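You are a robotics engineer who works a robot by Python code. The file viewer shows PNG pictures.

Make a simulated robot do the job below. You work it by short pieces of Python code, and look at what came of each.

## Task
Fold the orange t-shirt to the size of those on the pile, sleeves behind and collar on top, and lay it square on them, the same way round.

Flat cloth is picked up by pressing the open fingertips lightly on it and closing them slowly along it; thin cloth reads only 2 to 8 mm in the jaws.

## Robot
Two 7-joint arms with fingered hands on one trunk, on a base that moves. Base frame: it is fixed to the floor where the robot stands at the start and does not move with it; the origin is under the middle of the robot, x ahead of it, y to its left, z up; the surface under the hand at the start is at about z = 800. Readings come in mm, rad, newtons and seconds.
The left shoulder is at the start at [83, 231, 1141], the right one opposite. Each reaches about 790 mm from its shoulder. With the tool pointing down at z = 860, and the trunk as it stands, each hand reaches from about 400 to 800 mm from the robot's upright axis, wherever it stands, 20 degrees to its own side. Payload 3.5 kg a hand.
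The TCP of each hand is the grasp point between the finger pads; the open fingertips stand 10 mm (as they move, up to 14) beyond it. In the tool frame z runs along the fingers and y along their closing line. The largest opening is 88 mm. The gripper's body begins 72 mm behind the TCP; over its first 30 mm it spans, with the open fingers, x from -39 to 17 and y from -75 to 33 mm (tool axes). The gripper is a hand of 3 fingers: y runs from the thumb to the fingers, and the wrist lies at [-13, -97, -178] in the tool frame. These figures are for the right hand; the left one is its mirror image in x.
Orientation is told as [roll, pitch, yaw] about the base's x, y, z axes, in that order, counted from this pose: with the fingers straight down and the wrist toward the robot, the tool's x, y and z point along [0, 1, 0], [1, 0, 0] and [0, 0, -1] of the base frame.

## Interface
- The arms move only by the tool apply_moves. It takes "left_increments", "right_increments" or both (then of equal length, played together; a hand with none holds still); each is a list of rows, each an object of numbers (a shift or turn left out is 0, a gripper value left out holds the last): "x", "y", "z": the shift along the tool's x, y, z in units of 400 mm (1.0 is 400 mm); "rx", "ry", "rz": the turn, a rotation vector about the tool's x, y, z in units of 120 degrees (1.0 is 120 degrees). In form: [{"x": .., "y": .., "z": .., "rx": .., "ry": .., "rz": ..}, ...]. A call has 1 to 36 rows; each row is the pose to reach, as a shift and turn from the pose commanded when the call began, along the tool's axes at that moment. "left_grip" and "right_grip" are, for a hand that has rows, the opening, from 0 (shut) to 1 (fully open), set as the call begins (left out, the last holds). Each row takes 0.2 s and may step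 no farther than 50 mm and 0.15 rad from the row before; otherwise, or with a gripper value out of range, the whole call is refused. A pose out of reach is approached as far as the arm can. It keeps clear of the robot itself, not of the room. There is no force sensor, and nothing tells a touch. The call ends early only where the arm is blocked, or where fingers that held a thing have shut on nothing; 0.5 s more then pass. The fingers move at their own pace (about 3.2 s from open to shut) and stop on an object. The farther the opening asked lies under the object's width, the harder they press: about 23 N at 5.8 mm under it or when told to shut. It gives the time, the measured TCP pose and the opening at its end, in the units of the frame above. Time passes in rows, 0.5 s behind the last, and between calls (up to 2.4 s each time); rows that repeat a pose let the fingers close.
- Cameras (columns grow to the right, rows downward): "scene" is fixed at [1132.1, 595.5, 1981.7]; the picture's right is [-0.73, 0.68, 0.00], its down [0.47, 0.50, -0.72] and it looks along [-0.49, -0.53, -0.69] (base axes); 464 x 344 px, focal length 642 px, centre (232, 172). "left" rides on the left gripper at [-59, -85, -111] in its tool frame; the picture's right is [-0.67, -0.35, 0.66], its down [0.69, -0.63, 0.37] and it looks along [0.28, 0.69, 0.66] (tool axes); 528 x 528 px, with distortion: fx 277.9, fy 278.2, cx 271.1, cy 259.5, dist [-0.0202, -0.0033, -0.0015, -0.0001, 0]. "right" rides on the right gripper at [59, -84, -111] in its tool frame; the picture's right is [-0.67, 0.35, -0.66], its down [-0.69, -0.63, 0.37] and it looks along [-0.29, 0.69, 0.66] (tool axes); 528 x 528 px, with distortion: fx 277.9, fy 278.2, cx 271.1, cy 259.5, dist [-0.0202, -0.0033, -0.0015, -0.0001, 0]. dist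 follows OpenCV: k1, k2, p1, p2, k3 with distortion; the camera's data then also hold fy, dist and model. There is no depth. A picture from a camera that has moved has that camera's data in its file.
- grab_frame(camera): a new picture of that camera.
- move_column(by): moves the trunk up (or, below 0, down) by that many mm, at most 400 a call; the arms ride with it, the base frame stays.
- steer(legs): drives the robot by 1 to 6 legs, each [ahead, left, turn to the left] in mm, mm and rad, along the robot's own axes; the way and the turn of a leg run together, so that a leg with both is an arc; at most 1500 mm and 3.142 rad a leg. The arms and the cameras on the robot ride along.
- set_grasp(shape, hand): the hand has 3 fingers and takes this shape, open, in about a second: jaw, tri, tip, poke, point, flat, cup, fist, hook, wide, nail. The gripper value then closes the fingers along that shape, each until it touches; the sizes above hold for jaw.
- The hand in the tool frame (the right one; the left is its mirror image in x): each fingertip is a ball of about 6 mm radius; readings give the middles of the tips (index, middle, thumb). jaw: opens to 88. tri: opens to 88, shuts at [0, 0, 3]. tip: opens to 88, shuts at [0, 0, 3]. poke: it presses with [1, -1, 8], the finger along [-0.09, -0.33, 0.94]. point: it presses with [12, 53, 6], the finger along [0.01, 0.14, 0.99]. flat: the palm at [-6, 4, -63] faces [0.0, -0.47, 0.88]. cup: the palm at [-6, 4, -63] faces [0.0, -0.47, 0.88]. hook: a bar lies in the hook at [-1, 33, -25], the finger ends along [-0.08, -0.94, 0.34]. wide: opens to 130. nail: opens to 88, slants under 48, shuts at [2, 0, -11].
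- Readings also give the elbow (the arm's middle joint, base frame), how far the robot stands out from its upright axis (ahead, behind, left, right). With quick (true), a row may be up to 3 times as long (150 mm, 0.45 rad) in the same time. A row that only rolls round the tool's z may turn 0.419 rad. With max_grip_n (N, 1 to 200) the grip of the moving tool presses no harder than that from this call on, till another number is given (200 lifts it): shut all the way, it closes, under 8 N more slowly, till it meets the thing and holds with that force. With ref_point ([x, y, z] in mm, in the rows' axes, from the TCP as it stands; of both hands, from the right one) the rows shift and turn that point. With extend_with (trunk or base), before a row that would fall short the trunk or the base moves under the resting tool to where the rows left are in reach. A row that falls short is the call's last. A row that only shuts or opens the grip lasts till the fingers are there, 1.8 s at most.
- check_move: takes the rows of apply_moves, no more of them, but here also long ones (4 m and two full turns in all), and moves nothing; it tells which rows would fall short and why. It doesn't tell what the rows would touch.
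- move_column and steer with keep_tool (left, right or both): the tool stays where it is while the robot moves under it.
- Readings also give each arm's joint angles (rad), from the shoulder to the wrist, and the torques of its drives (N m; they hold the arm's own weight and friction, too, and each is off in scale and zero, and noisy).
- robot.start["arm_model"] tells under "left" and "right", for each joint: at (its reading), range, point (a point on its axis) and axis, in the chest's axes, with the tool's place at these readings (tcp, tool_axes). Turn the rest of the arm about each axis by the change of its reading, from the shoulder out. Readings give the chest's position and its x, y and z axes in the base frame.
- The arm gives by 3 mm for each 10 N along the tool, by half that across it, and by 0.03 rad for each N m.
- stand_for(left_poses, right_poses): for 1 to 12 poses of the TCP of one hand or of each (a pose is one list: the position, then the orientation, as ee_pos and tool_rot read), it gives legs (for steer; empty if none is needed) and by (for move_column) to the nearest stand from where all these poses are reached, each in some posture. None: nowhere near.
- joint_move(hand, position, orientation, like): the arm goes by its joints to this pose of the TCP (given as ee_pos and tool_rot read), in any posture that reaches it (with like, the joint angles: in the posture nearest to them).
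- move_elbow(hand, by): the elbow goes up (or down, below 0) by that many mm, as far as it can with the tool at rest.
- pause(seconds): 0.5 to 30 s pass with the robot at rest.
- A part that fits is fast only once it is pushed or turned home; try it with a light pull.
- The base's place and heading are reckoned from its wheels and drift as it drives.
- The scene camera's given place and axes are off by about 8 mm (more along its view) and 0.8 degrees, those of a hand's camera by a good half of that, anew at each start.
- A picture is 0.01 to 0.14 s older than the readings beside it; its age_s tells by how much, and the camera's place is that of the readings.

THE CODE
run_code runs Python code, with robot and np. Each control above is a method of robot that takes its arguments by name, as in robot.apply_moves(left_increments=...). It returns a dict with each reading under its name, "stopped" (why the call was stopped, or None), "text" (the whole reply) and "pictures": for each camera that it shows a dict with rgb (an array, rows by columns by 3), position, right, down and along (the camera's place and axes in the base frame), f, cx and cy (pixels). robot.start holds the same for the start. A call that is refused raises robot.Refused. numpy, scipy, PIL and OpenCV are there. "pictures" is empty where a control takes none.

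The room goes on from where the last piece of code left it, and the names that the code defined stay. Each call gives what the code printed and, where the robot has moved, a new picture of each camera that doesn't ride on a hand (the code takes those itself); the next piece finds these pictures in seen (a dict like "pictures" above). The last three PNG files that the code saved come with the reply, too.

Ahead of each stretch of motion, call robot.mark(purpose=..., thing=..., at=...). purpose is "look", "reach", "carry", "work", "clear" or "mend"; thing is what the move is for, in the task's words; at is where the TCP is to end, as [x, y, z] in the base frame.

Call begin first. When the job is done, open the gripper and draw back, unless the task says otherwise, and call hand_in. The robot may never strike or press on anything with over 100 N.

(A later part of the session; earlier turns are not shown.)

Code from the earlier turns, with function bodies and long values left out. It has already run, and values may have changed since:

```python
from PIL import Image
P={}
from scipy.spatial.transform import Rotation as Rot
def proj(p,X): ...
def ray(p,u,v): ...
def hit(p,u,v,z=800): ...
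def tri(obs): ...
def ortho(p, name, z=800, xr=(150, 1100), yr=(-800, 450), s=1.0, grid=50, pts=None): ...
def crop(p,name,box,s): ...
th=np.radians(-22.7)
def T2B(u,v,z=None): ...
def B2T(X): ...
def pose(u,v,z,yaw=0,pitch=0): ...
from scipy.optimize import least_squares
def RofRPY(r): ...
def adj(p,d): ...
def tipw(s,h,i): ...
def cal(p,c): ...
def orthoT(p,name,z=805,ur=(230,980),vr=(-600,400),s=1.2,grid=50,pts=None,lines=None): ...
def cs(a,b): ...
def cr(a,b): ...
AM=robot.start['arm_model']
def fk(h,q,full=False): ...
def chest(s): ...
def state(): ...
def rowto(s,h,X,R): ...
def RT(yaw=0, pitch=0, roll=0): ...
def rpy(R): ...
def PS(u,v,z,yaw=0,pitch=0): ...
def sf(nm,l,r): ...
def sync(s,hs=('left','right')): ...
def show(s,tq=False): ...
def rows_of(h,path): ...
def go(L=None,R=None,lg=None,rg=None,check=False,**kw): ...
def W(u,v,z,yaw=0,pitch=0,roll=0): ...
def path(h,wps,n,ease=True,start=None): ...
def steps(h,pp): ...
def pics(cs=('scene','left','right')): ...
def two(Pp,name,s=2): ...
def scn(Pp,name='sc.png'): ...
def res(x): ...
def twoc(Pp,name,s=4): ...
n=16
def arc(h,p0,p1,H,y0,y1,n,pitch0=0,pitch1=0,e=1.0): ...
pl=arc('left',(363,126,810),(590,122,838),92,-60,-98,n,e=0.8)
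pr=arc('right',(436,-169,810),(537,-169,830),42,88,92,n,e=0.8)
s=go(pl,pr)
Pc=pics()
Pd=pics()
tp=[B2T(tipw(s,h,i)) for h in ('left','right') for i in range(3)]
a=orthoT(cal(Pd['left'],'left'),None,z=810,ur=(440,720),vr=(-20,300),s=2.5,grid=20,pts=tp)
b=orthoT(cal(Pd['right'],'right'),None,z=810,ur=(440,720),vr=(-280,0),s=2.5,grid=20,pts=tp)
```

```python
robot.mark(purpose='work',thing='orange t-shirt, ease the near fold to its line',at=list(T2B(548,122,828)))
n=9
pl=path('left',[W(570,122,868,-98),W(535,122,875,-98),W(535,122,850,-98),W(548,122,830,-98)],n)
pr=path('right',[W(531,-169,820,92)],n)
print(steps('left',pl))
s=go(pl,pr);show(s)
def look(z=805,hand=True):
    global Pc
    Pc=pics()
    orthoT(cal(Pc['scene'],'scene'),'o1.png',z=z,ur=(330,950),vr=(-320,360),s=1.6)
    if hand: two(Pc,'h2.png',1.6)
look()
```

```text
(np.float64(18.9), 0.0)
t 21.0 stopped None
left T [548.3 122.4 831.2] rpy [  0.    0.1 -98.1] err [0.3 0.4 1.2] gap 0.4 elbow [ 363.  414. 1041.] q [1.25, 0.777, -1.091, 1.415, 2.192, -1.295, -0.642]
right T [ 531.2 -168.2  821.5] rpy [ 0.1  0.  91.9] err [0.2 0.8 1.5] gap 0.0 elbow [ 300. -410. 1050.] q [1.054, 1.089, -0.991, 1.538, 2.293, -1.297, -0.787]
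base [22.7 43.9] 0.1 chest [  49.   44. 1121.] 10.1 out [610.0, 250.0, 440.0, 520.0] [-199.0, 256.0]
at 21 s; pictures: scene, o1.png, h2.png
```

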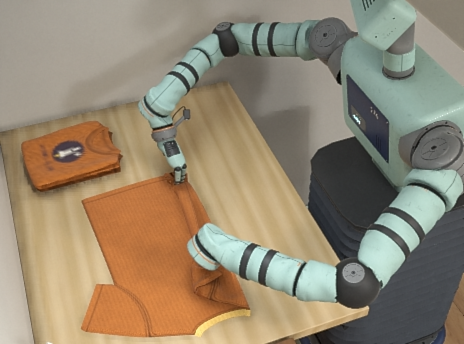

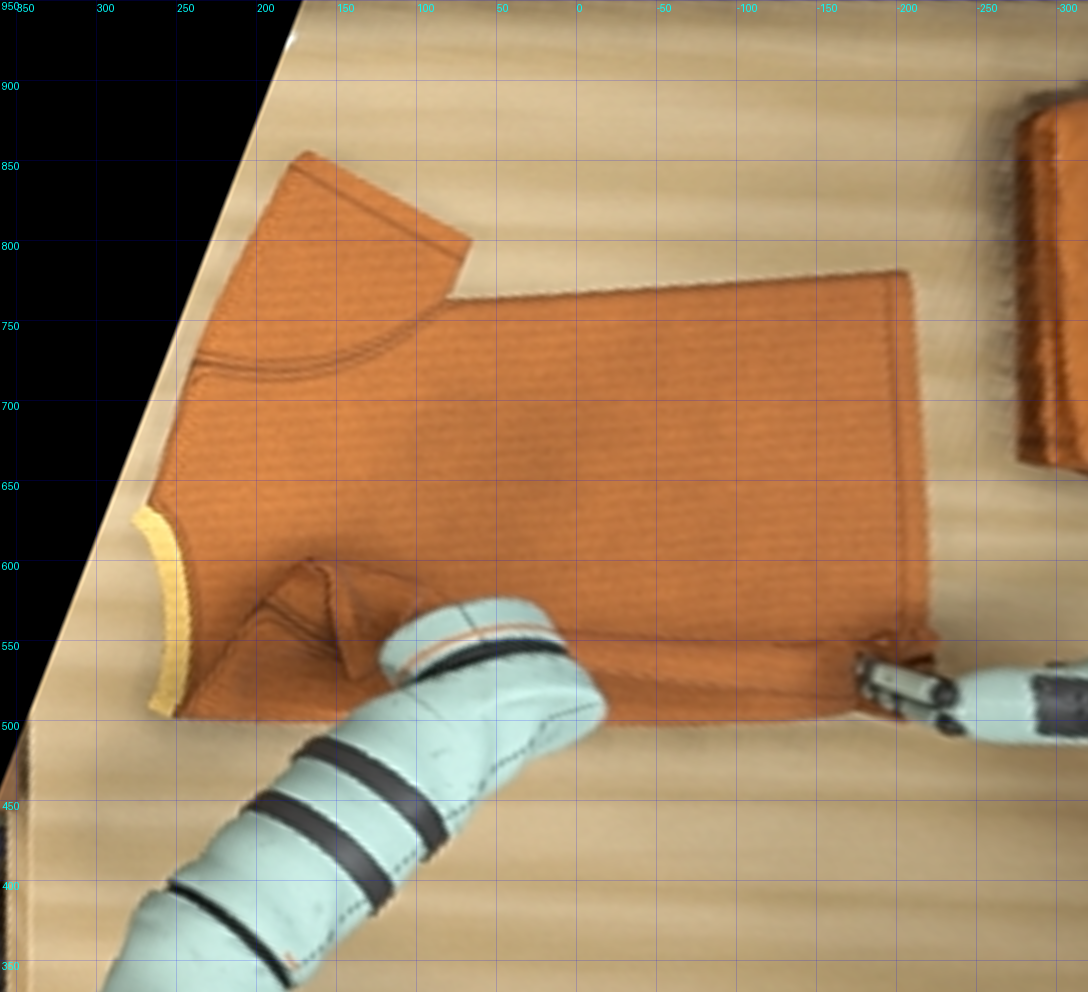

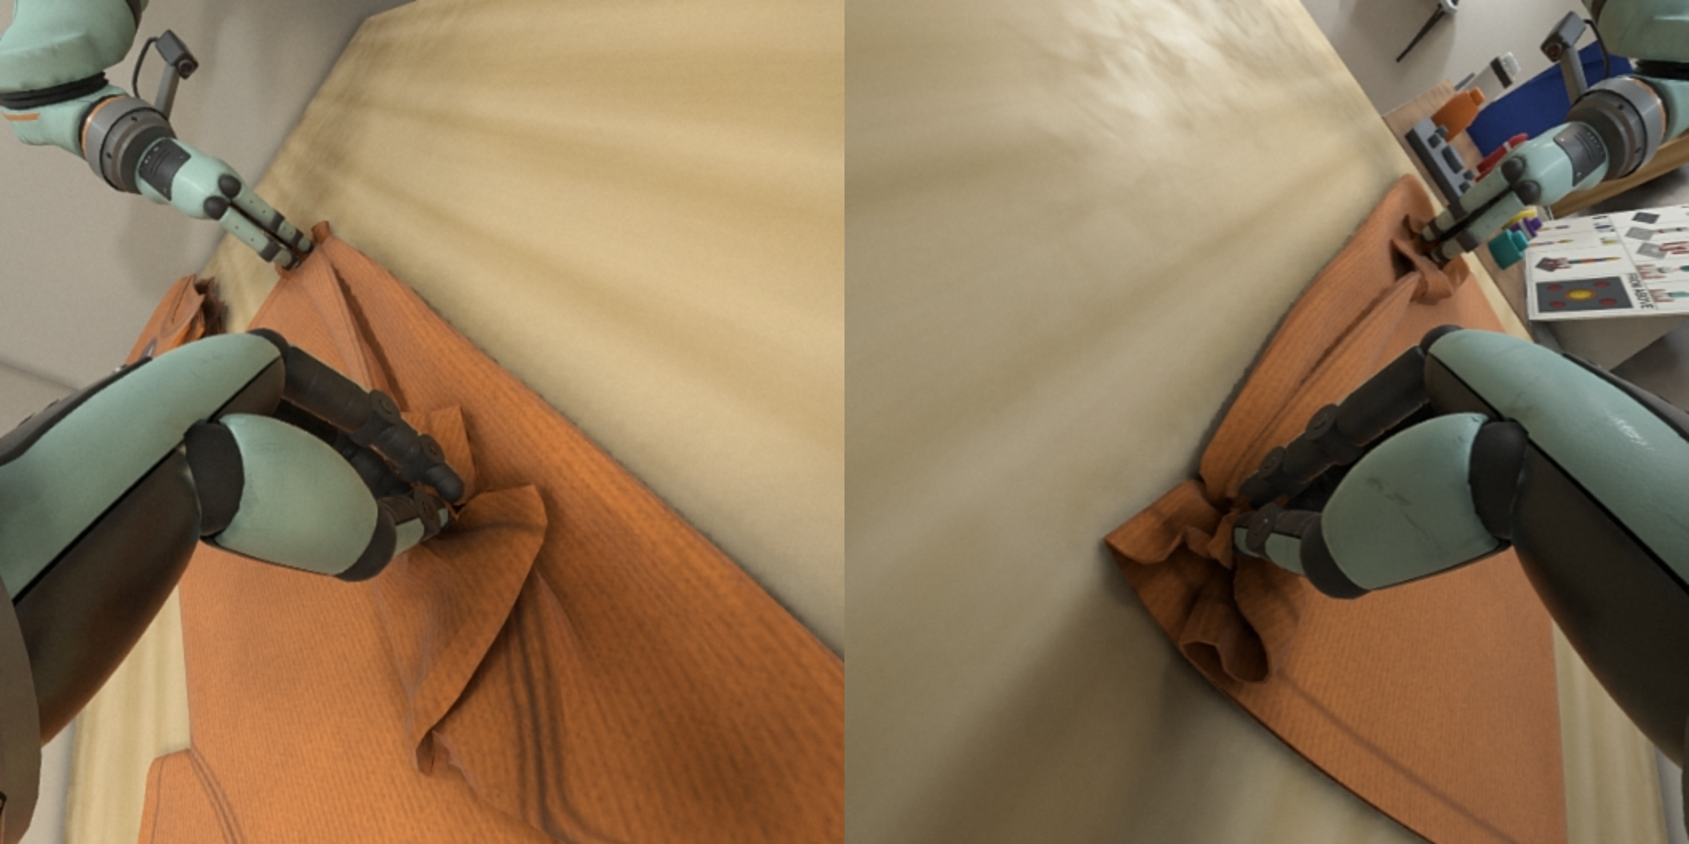

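```python
robot.mark(purpose='work',thing='orange t-shirt, lean in to lay the near flap flat',at=list(T2B(548,122,830)))
s=robot.move_column(by=-150,keep_tool='both');show(s);print(s['text'][:200])
Pc=pics(('scene',));scn(Pc)
```

```text
t 23.8 stopped None
left T [548.4 122.6 832.1] rpy [  0.2   0.1 -98. ] err [0.4 0.6 2.1] gap 0.4 elbow [424. 458. 956.] q [1.749, 1.129, -0.976, 1.859, 2.419, -1.45, -0.187]
right T [ 530.4 -168.5  822.8] rpy [ 0.   0.  91.9] err [-0.6  0.5  2.8] gap 0.0 elbow [ 327. -453.  967.] q [1.463, 1.532, -0.799, 1.963, 2.594, -1.459, -0.415]
base [22.7 43.9] 0.1 chest [124.  44. 945.] 25.0 out [610.0, 250.0, 480.0, 560.0] [-49.0, 406.0]
time: 23.8
left_ee_pos: [553.2, -98.5, 832.1]
left_tool_rot: [0.003, 0.002, -2.107]
left_finger_gap: 0.4
left_shape: jaw
left_fingertips: [[-5.6, 3.8, 1.7], [10.6, 6.3, 3.1], [2.3, -1.2, -0.1]]
left_j
at 24 s; pictures: scene, sc.png
```

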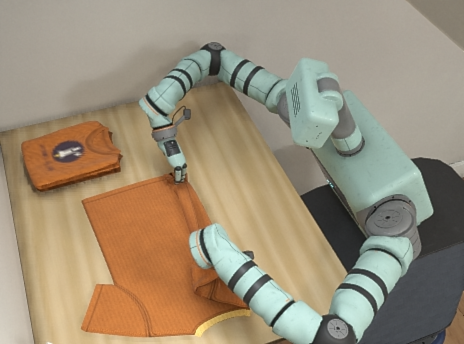

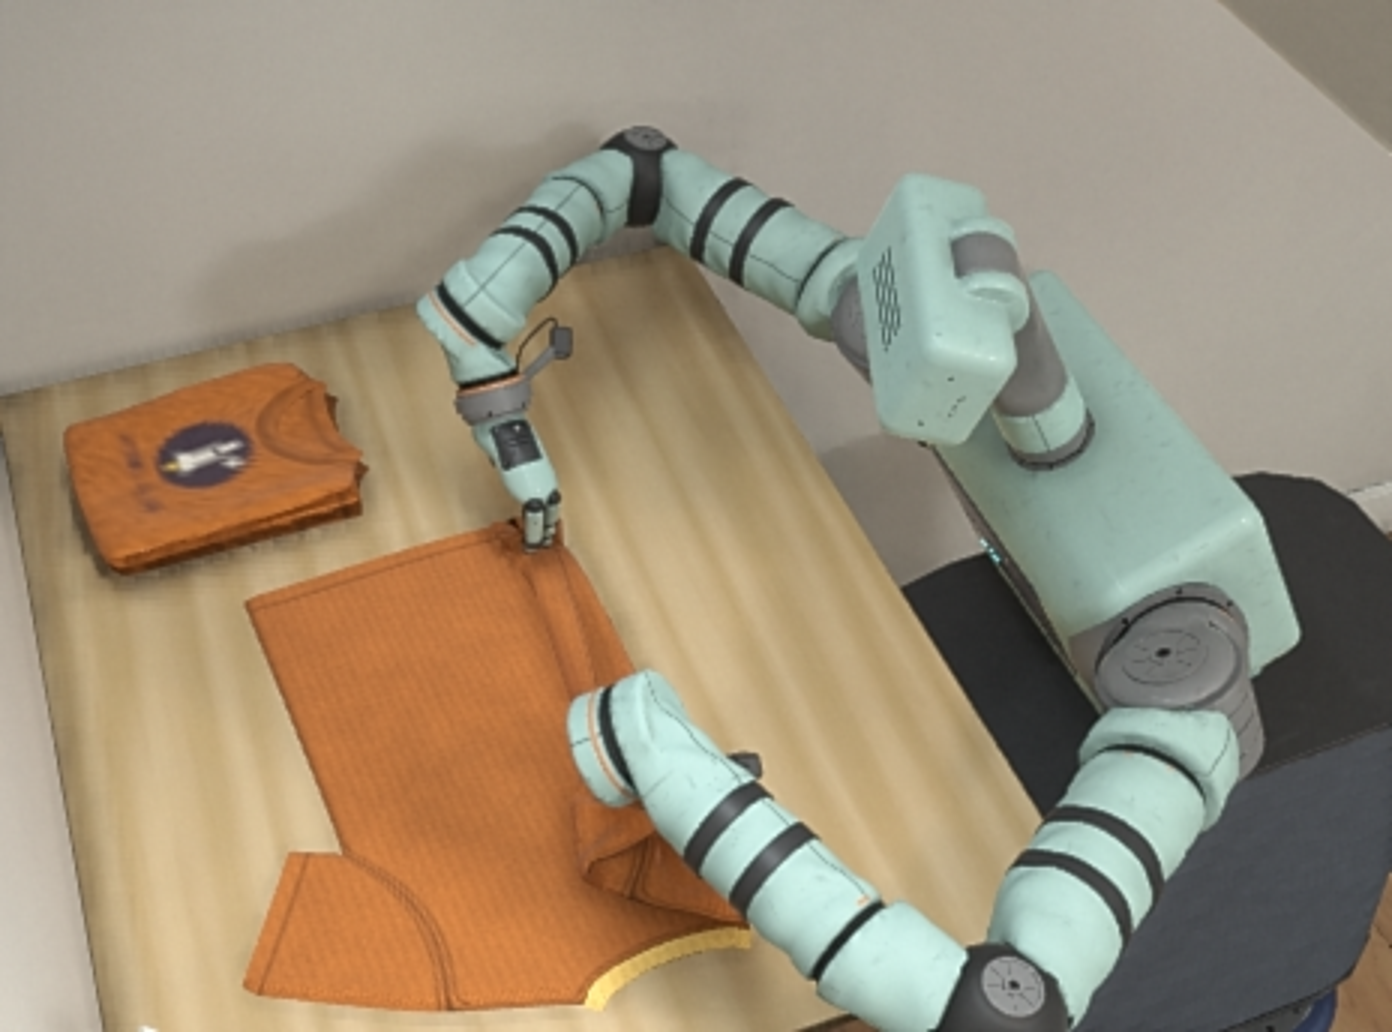

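```python
def W2(u,v,z,yaw=0,tilt=0,side=0):
    # tilt: about the table's v axis, >0 fingers point ahead; side: about u axis, >0 fingers point to the left
    Rz=Rot.from_euler('z',th).as_matrix()
    return (T2B(u,v,z),Rz@Rot.from_euler('x',np.radians(side)).as_matrix()@Rot.from_euler('y',-np.radians(tilt)).as_matrix()@Rz.T@RT(yaw))
pl=path('left',[W2(530,124,890,-95,-8),W2(480,126,920,-92,-14),W2(440,128,905,-90,-18)],8)
pl+=path('left',[W2(490,128,905,-92,-35),W2(540,128,882,-95,-50)],8,start=pl[-1])
pr=path('right',[W2(515,-169,845,92,-10),W2(495,-169,850,92,-18)],8)
pr+=path('right',[W2(515,-169,850,92,-35),W2(535,-169,842,92,-50)],8,start=pr[-1])
print(steps('left',pl),steps('right',pr))
pl3=path('left',[W2(590,128,845,-95,-60)],5,start=pl[-1]);pr3=path('right',[W2(555,-169,830,92,-60)],5,start=pr[-1])
o=go(pl+pl3,pr+pr3,check=True)
```

```text
(np.float64(27.9), 0.087) (np.float64(7.9), 0.086)
check: left hand would fall short: row 12, 13, 14, 15, 16, 17, 18, 19, 20, 21 (row 12: joint 5 at its end (1 is at the shoulder); short by 10.0 mm and 0.07 rad; another posture of the arm reaches the last pose; with extend_with the robot looks for a place from which the rows are in reach)
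right hand would fall short: row 9, 10, 11, 12, 13, 14, 15, 16, 17, 18, 19, 20, 21 (row 9: joint 5 at its end (1 is at the shoulder); short by 3.0 mm and 0.052 rad; another posture of the arm reaches the last pose; with extend_with the robot looks for a place from which the rows are in reach)
at 24 s; pictures: scene
```

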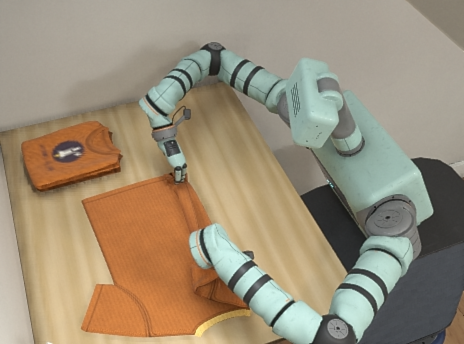

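```python
def ik(h,X,R,ch,q0,ez=None,w=0.02):
    c,C=ch; Xc=C.T@(np.array(X)-c); Rc=C.T@R
    rg=np.array(AM[h]['range']);lo,hi=rg[:,0]+0.03,rg[:,1]-0.03
    def f(q):
        x,r,pts=fk(h,q,True)
        o=list(x-Xc)+list(Rot.from_matrix(r.T@Rc).as_rotvec()*300)
        if ez is not None: o.append(((c+C@pts[3])[2]-ez)*w)
        o+=list((q-q0)*0.05)
        return o
    so=least_squares(f,np.clip(q0,lo+1e-3,hi-1e-3),bounds=(lo,hi),max_nfev=60)
    x,r,pts=fk(h,so.x,True)
    return so.x,round(float(np.linalg.norm(so.fun[:6])),1),B2T(c+C@pts[3]).round()
ch=chest(s)
for h,T in (('left',(590,128,845,-95)),('right',(555,-169,830,92))):
    for tilt in (-30,-45,-60):
        for ez in (960,1050,1120):
            q,e,el=ik(h,*W2(*T,tilt),ch,np.array(s[h+'_joint angles']),ez)
            print(h,tilt,ez,e,el,q.round(2))
```

```text
left -30 960 0.5 [469. 359. 877.] [ 1.61  0.66 -0.52  1.19  2.83 -2.38  0.4 ]
left -30 1050 0.7 [469. 360. 879.] [ 1.62  0.67 -0.54  1.19  2.83 -2.36  0.38]
left -30 1120 0.8 [469. 361. 880.] [ 1.62  0.68 -0.55  1.19  2.83 -2.35  0.37]
left -45 960 43.4 [467. 334. 847.] [ 1.54  0.54 -0.39  1.12  2.83 -2.46  0.6 ]
left -45 1050 43.4 [467. 334. 847.] [ 1.54  0.54 -0.39  1.12  2.83 -2.46  0.6 ]
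left -45 1120 43.4 [467. 334. 847.] [ 1.54  0.54 -0.39  1.12  2.83 -2.46  0.6 ]
left -60 960 80.1 [461. 309. 821.] [ 1.48  0.43 -0.26  1.04  2.83 -2.51  0.8 ]
left -60 1050 80.1 [461. 309. 821.] [ 1.48  0.43 -0.26  1.04  2.83 -2.51  0.8 ]
left -60 1120 80.1 [461. 309. 821.] [ 1.49  0.43 -0.26  1.04  2.83 -2.51  0.8 ]
right -30 960 36.5 [ 403. -386.  869.] [ 1.34  1.06 -0.48  1.54  2.83 -2.2   0.23]
right -30 1050 36.5 [ 403. -386.  870.] [ 1.34  1.06 -0.49  1.54  2.83 -2.2   0.23]
right -30 1120 36.5 [ 403. -386.  870.] [ 1.34  1.06 -0.49  1.54  2.83 -2.19  0.23]
right -45 960 83.6 [ 407. -369.  840.] [ 1.29  0.95 -0.44  1.49  2.83 -2.22  0.4 ]
right -45 1050 83.6 [ 407. -369.  840.] [ 1.29  0.95 -0.44  1.49  2.83 -2.22  0.4 ]
right -45 1120 83.6 [ 407. -369.  840.] [ 1.29  0.95 -0.44  1.49  2.83 -2.22  0.4 ]
right -60 960 127.0 [ 404. -349.  806.] [ 1.21  0.83 -0.36  1.46  2.83 -2.25  0.61]
right -60 1050 127.0 [ 404. -349.  806.] [ 1.21  0.83 -0.36  1.46  2.83 -2.25  0.61]
right -60 1120 127.0 [ 404. -349.  806.] [ 1.21  0.83 -0.36  1.46  2.83 -2.25  0.61]
at 24 s; pictures: none, as the robot has not moved
```

```python
pl=path('left',[W2(530,124,890,-95,-6),W2(480,126,920,-92,-10),W2(435,128,900,-90,-12)],8)
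pl+=path('left',[W2(480,130,898,-90,-20),W2(525,130,878,-90,-25)],7,start=pl[-1])
pr=path('right',[W2(515,-169,845,90,-4),W2(495,-169,848,88,-8)],8)
pr+=path('right',[W2(512,-169,846,88,-10),W2(528,-169,838,88,-10)],7,start=pr[-1])
o=go(pl,pr,check=True)
if 'every row' in o['text']:
    robot.mark(purpose='mend',thing='orange t-shirt, lay the near fold again on its line',at=list(T2B(525,130,878)))
    s=go(pl,pr);show(s);look()
```

```text
check: every row is in reach
t 27.3 stopped None
left T [525.3 130.4 878.8] rpy [-25.   -0.1 -89.9] err [0.3 0.4 0.8] gap 0.4 elbow [430. 447. 981.] q [1.866, 1.117, -1.07, 1.67, 2.855, -1.663, 0.08]
right T [ 527.7 -168.6  840. ] rpy [10.   0.3 87.9] err [-0.3  0.4  2. ] gap 0.0 elbow [ 342. -444.  970.] q [1.545, 1.485, -0.848, 1.864, 2.731, -1.611, -0.234]
base [22.7 43.9] 0.1 chest [123.  44. 946.] 24.9 out [640.0, 250.0, 470.0, 560.0] [-49.0, 406.0]
at 28 s; pictures: scene, o1.png, h2.png
```

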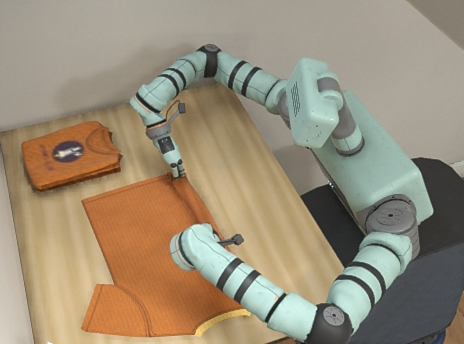

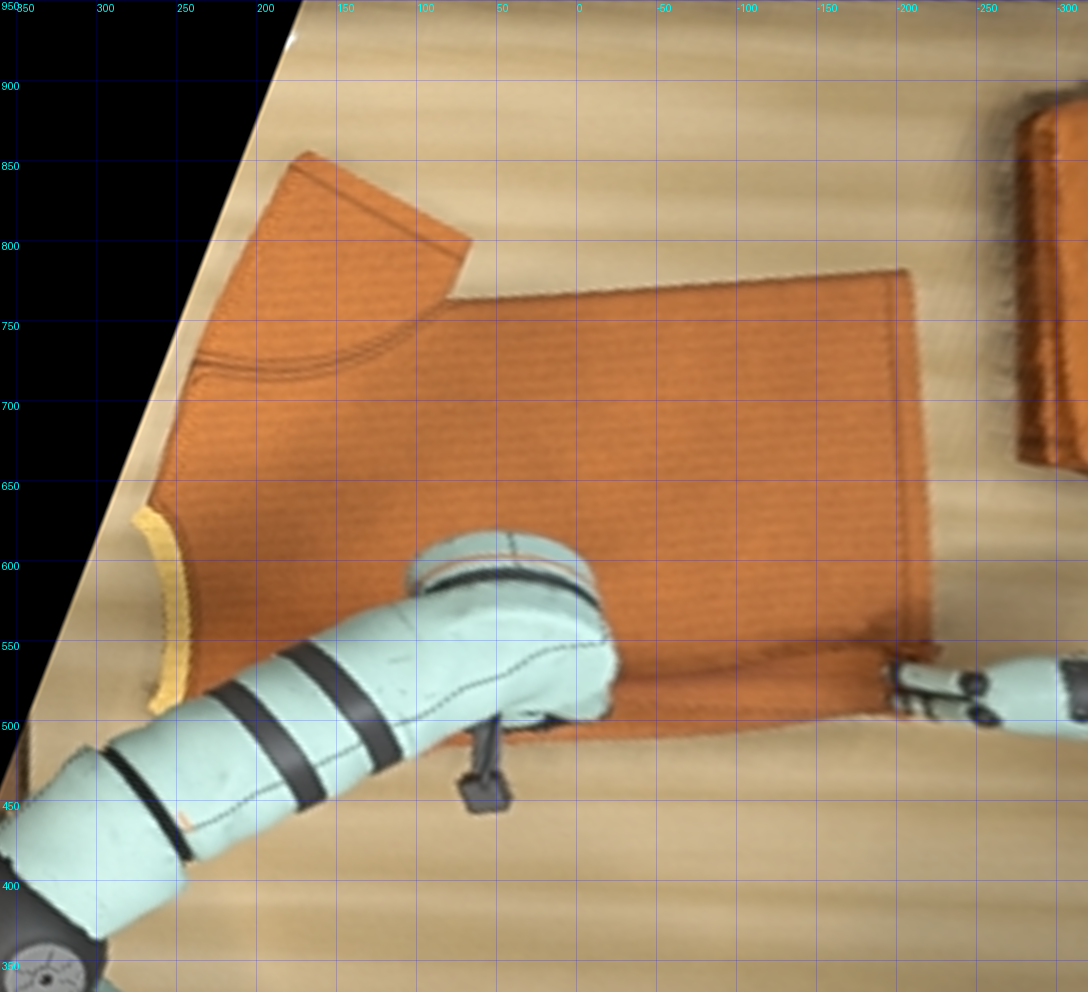

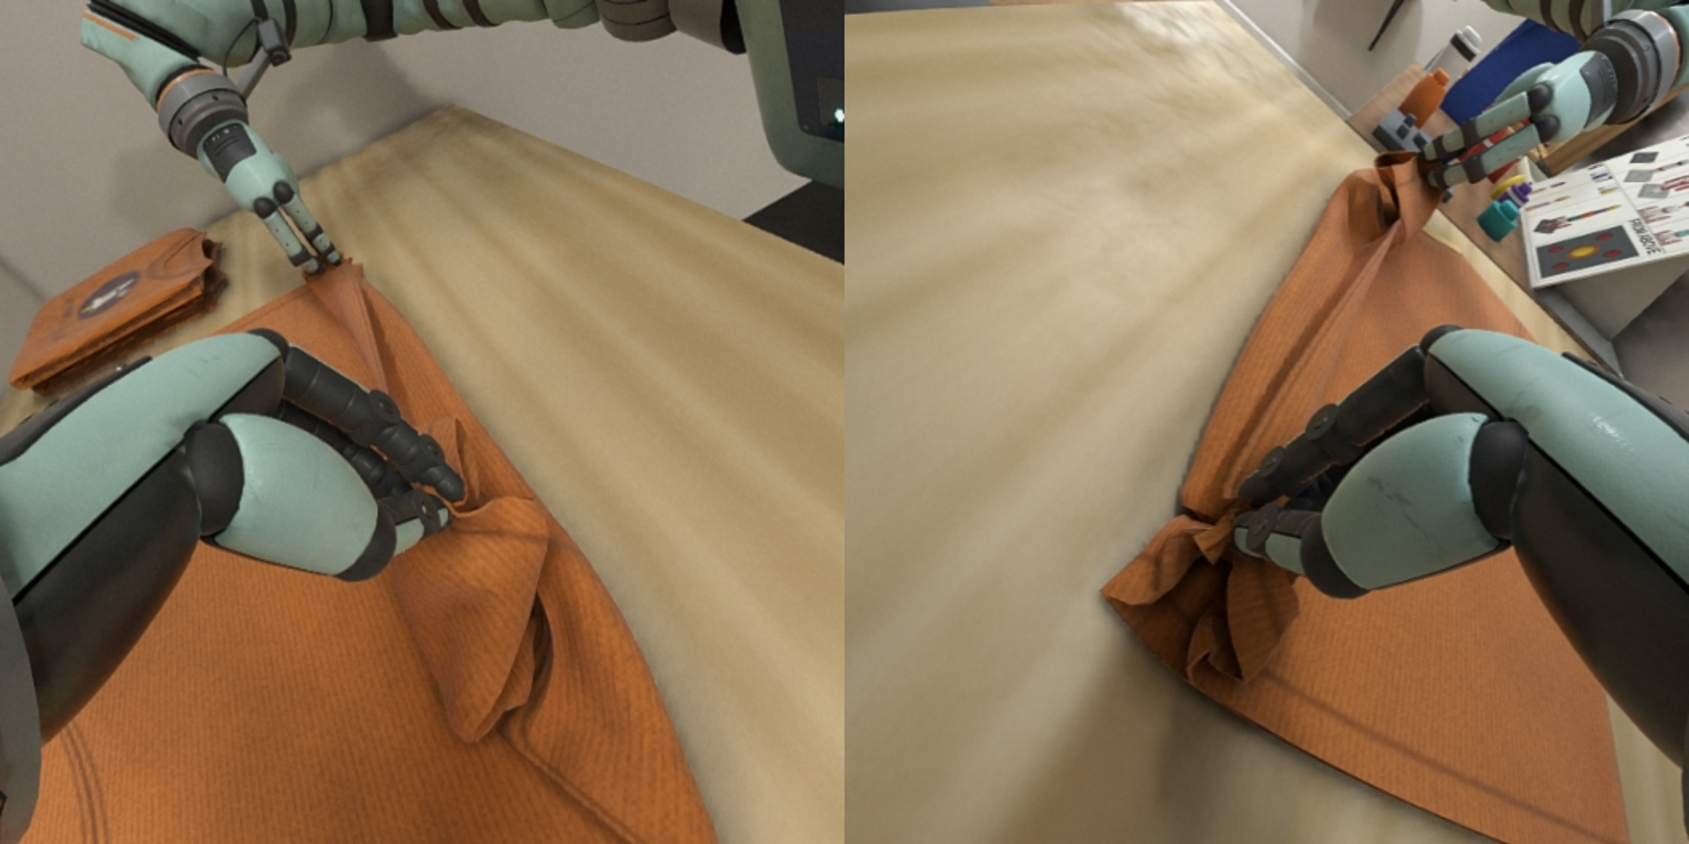

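```python
def cu(v,a=0): return 568+(597-568)*(273-v)/(273+218)+a
ln=[[(cu(v,a),v) for v in (-230,290)] for a in (-97,97)]
a=orthoT(cal(Pc['left'],'left'),None,z=810,ur=(420,720),vr=(-20,320),s=2.4,grid=20,lines=ln);b=orthoT(cal(Pc['right'],'right'),None,z=810,ur=(420,720),vr=(-260,20),s=2.4,grid=20,lines=ln)
Image.fromarray(np.hstack([np.array(a),np.array(b)])).save('o2.png')
crop(Pc['right'],'r.png',(260,60,420,220),6)
```

```text
at 28 s; pictures: o2.png, r.png
```

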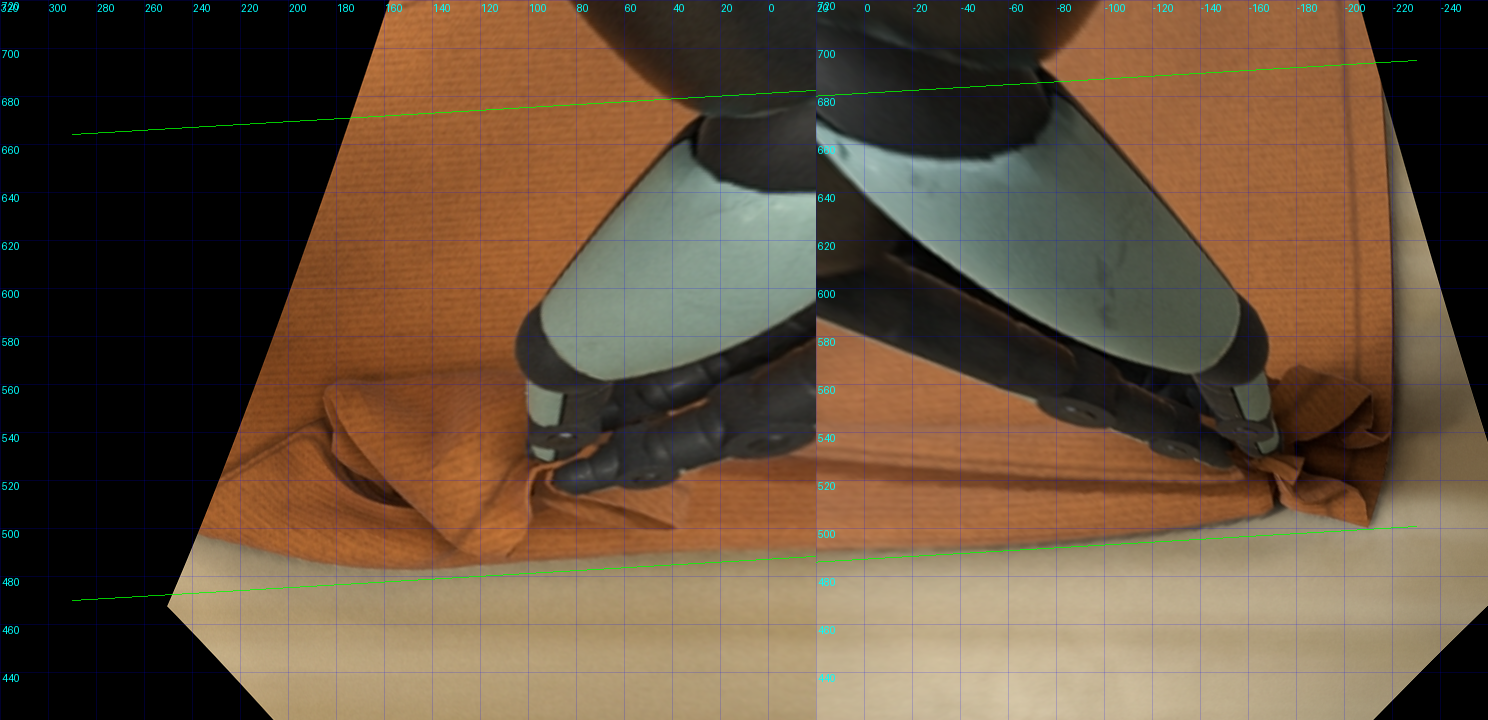

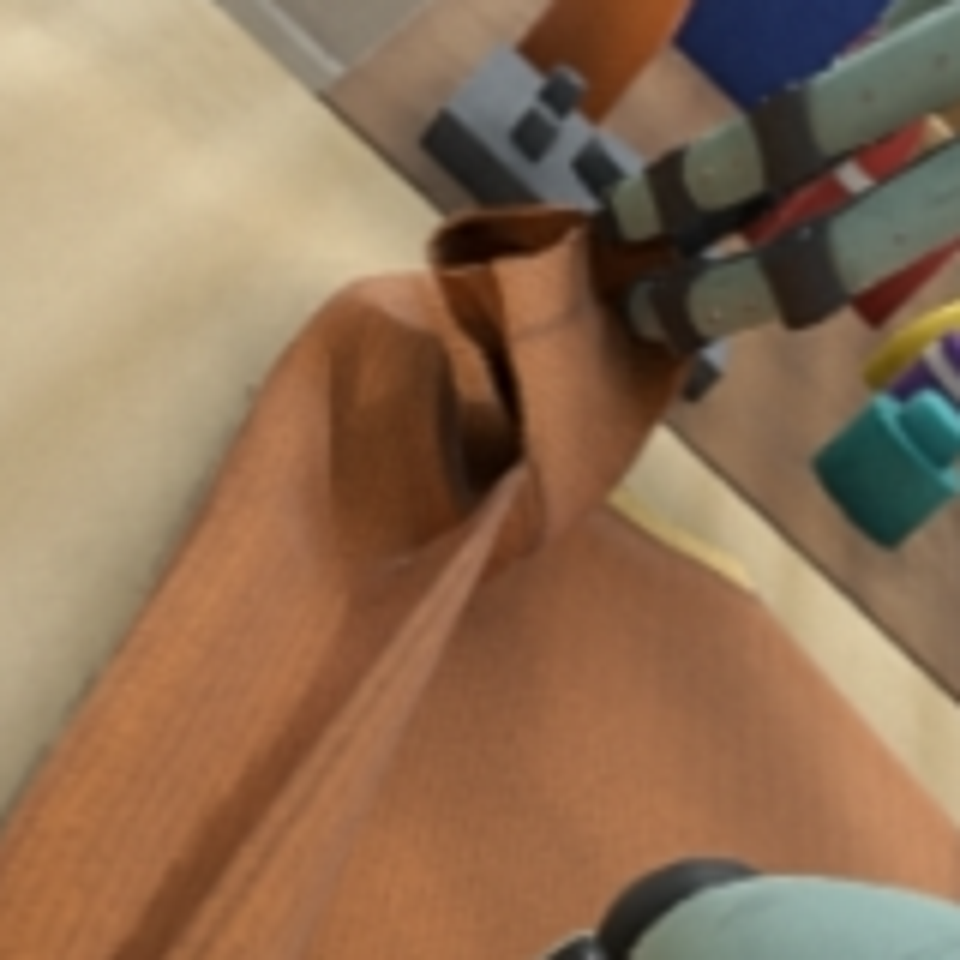

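```python
pl=path('left',[W2(515,133,925,-90,-18),W2(497,136,950,-90,-12),W2(455,138,928,-88,-8),W2(412,138,878,-85,-5)],10)
pl+=path('left',[W2(445,136,876,-88,-12),W2(485,134,864,-90,-18),W2(518,132,840,-90,-22)],9,start=pl[-1])
pr=path('right',[W2(505,-169,848,88,-6),W2(485,-169,842,88,-4)],10)
pr+=path('right',[W2(505,-169,840,88,-8),W2(525,-169,826,88,-10)],9,start=pr[-1])
print(steps('left',pl))
o=go(pl,pr,check=True)
def hl(z=810):
    a=orthoT(cal(Pc['left'],'left'),None,z=z,ur=(420,720),vr=(-20,320),s=2.4,grid=20,lines=ln);b=orthoT(cal(Pc['right'],'right'),None,z=z,ur=(420,720),vr=(-260,20),s=2.4,grid=20,lines=ln)
    Image.fromarray(np.hstack([np.array(a),np.array(b)])).save('o2.png')
if 'every row' in o['text']:
    robot.mark(purpose='mend',thing='orange t-shirt, free the shoulder and lay the near fold on its line',at=list(T2B(518,132,840)))
    s=go(pl,pr);show(s);look();hl()
```

```text
(np.float64(26.5), 0.076)
check: every row is in reach
t 32.7 stopped None
left T [518.5 132.9 841.1] rpy [-22.   0. -90.] err [0.5 0.9 1.1] gap 0.4 elbow [424. 459. 961.] q [1.772, 1.14, -1.049, 1.768, 2.723, -1.564, 0.021]
right T [ 524.2 -168.5  827.5] rpy [10.1  0.4 88.1] err [-0.8  0.5  1.5] gap 0.0 elbow [ 339. -446.  965.] q [1.503, 1.485, -0.836, 1.885, 2.704, -1.587, -0.25]
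base [22.7 43.9] 0.1 chest [123.  44. 946.] 24.9 out [630.0, 250.0, 480.0, 560.0] [-49.0, 406.0]
at 35 s; pictures: scene, o1.png, h2.png, o2.png
```

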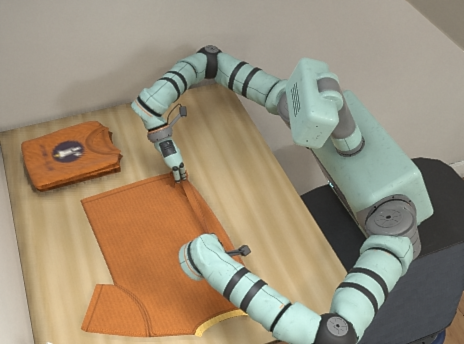

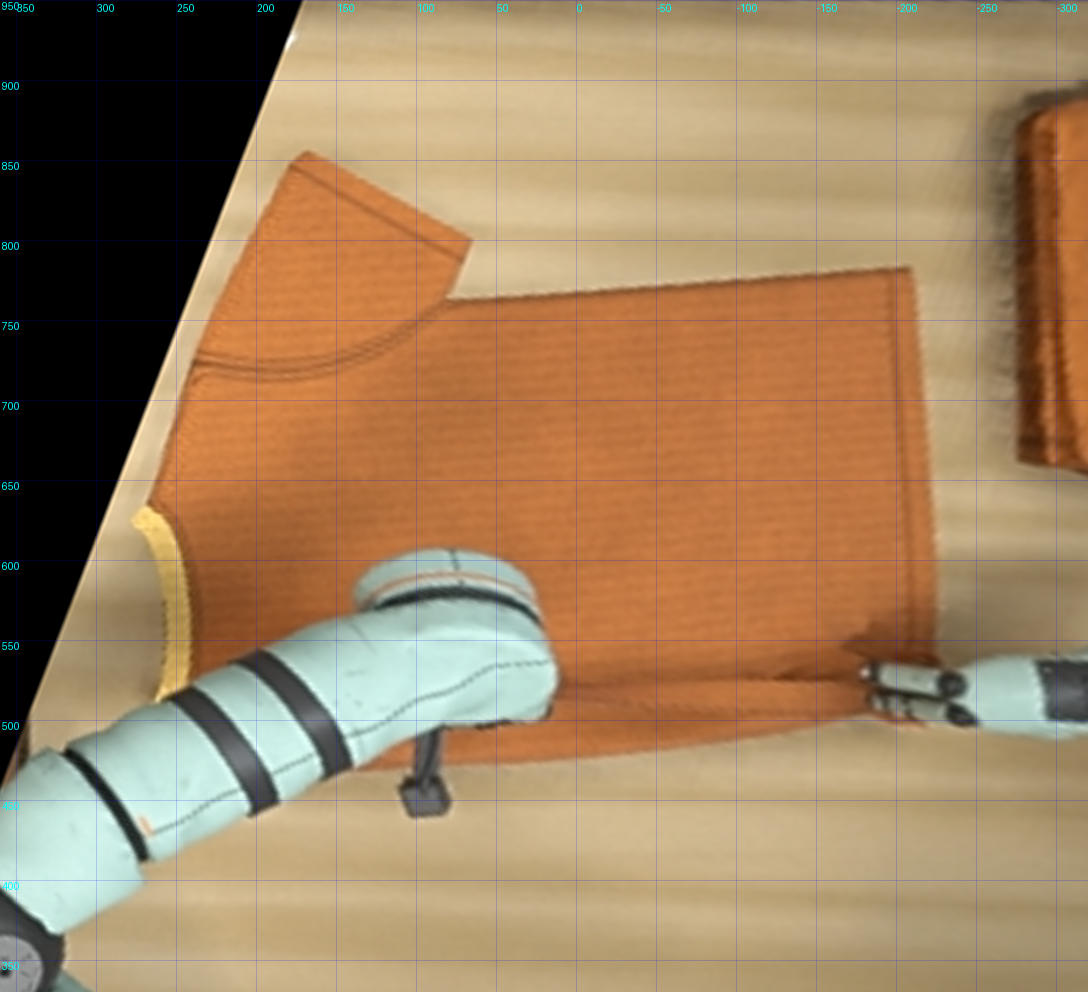

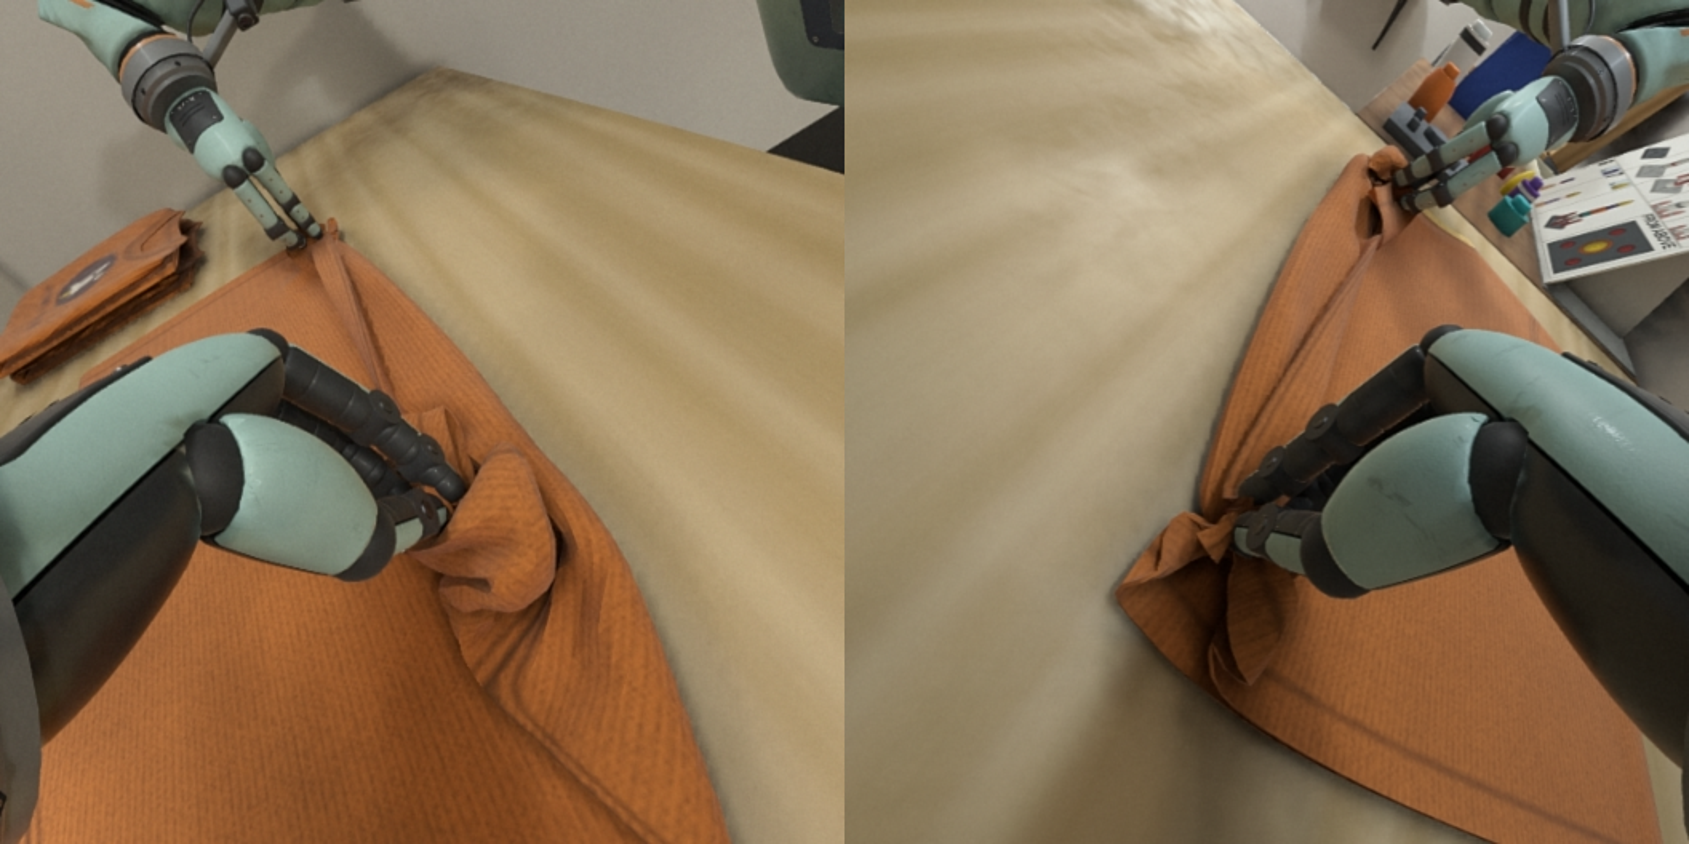

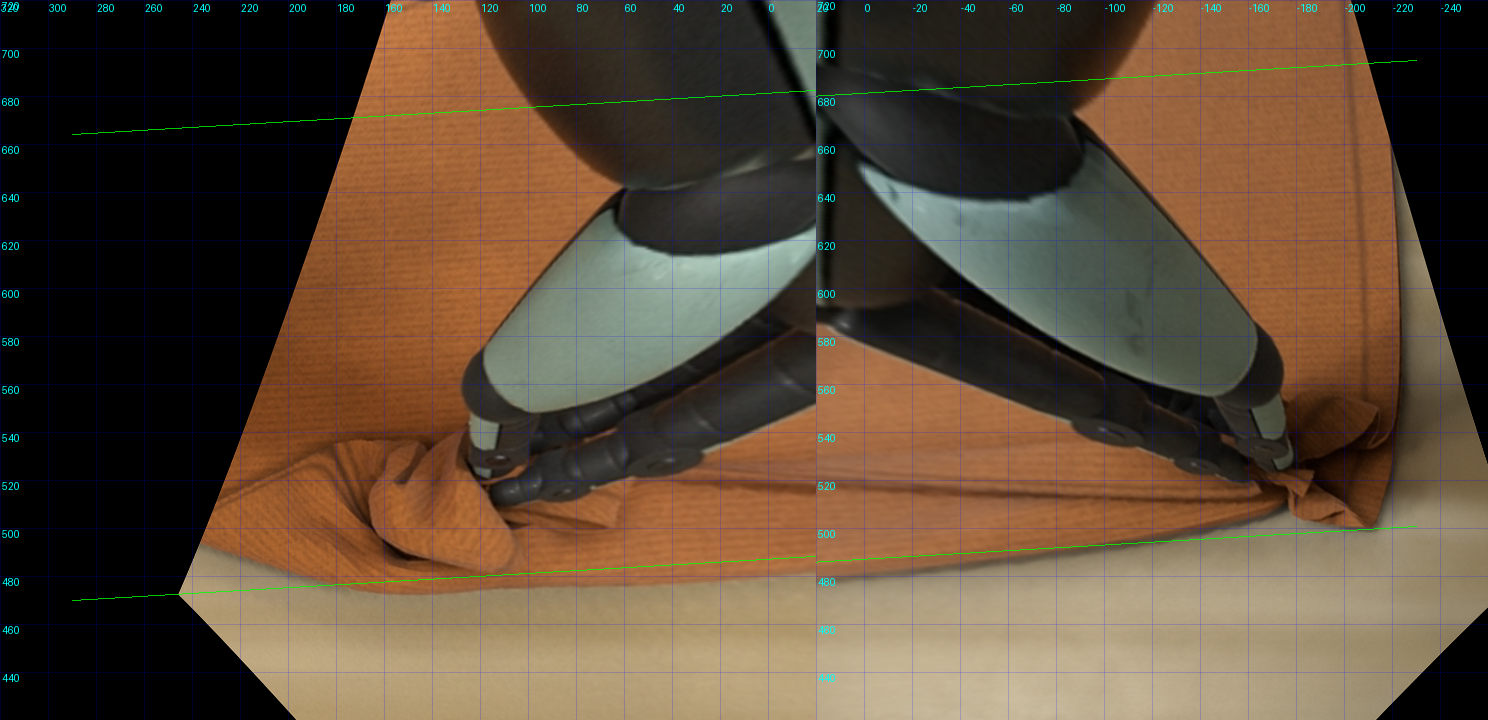

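```python
robot.mark(purpose='work',thing='orange t-shirt, lay the near sleeve out on the back',at=list(T2B(572,135,834)))
pl=path('left',[W2(572,135,834,-92,-24)],6)
pr=path('right',[W2(538,-171,824,88,-10)],6)
o=go(pl,pr,check=True)
if 'every row' in o['text']:
    s=go(pl,pr);show(s);look();hl()
```

```text
check: every row is in reach
t 37.1 stopped None
left T [572.3 135.7 835.7] rpy [-23.9  -0.7 -91.6] err [0.3 0.7 1.7] gap 0.1 elbow [445. 426. 954.] q [1.801, 1.009, -1.075, 1.459, 2.82, -1.745, -0.061]
right T [ 537.8 -170.3  825.6] rpy [10.1  0.4 88.1] err [-0.2  0.7  1.6] gap 0.0 elbow [ 348. -441.  960.] q [1.515, 1.45, -0.845, 1.826, 2.704, -1.616, -0.258]
base [22.7 43.9] 0.1 chest [124.  44. 946.] 24.9 out [690.0, 250.0, 450.0, 550.0] [-49.0, 406.0]
at 39 s; pictures: scene, o1.png, h2.png, o2.png
```

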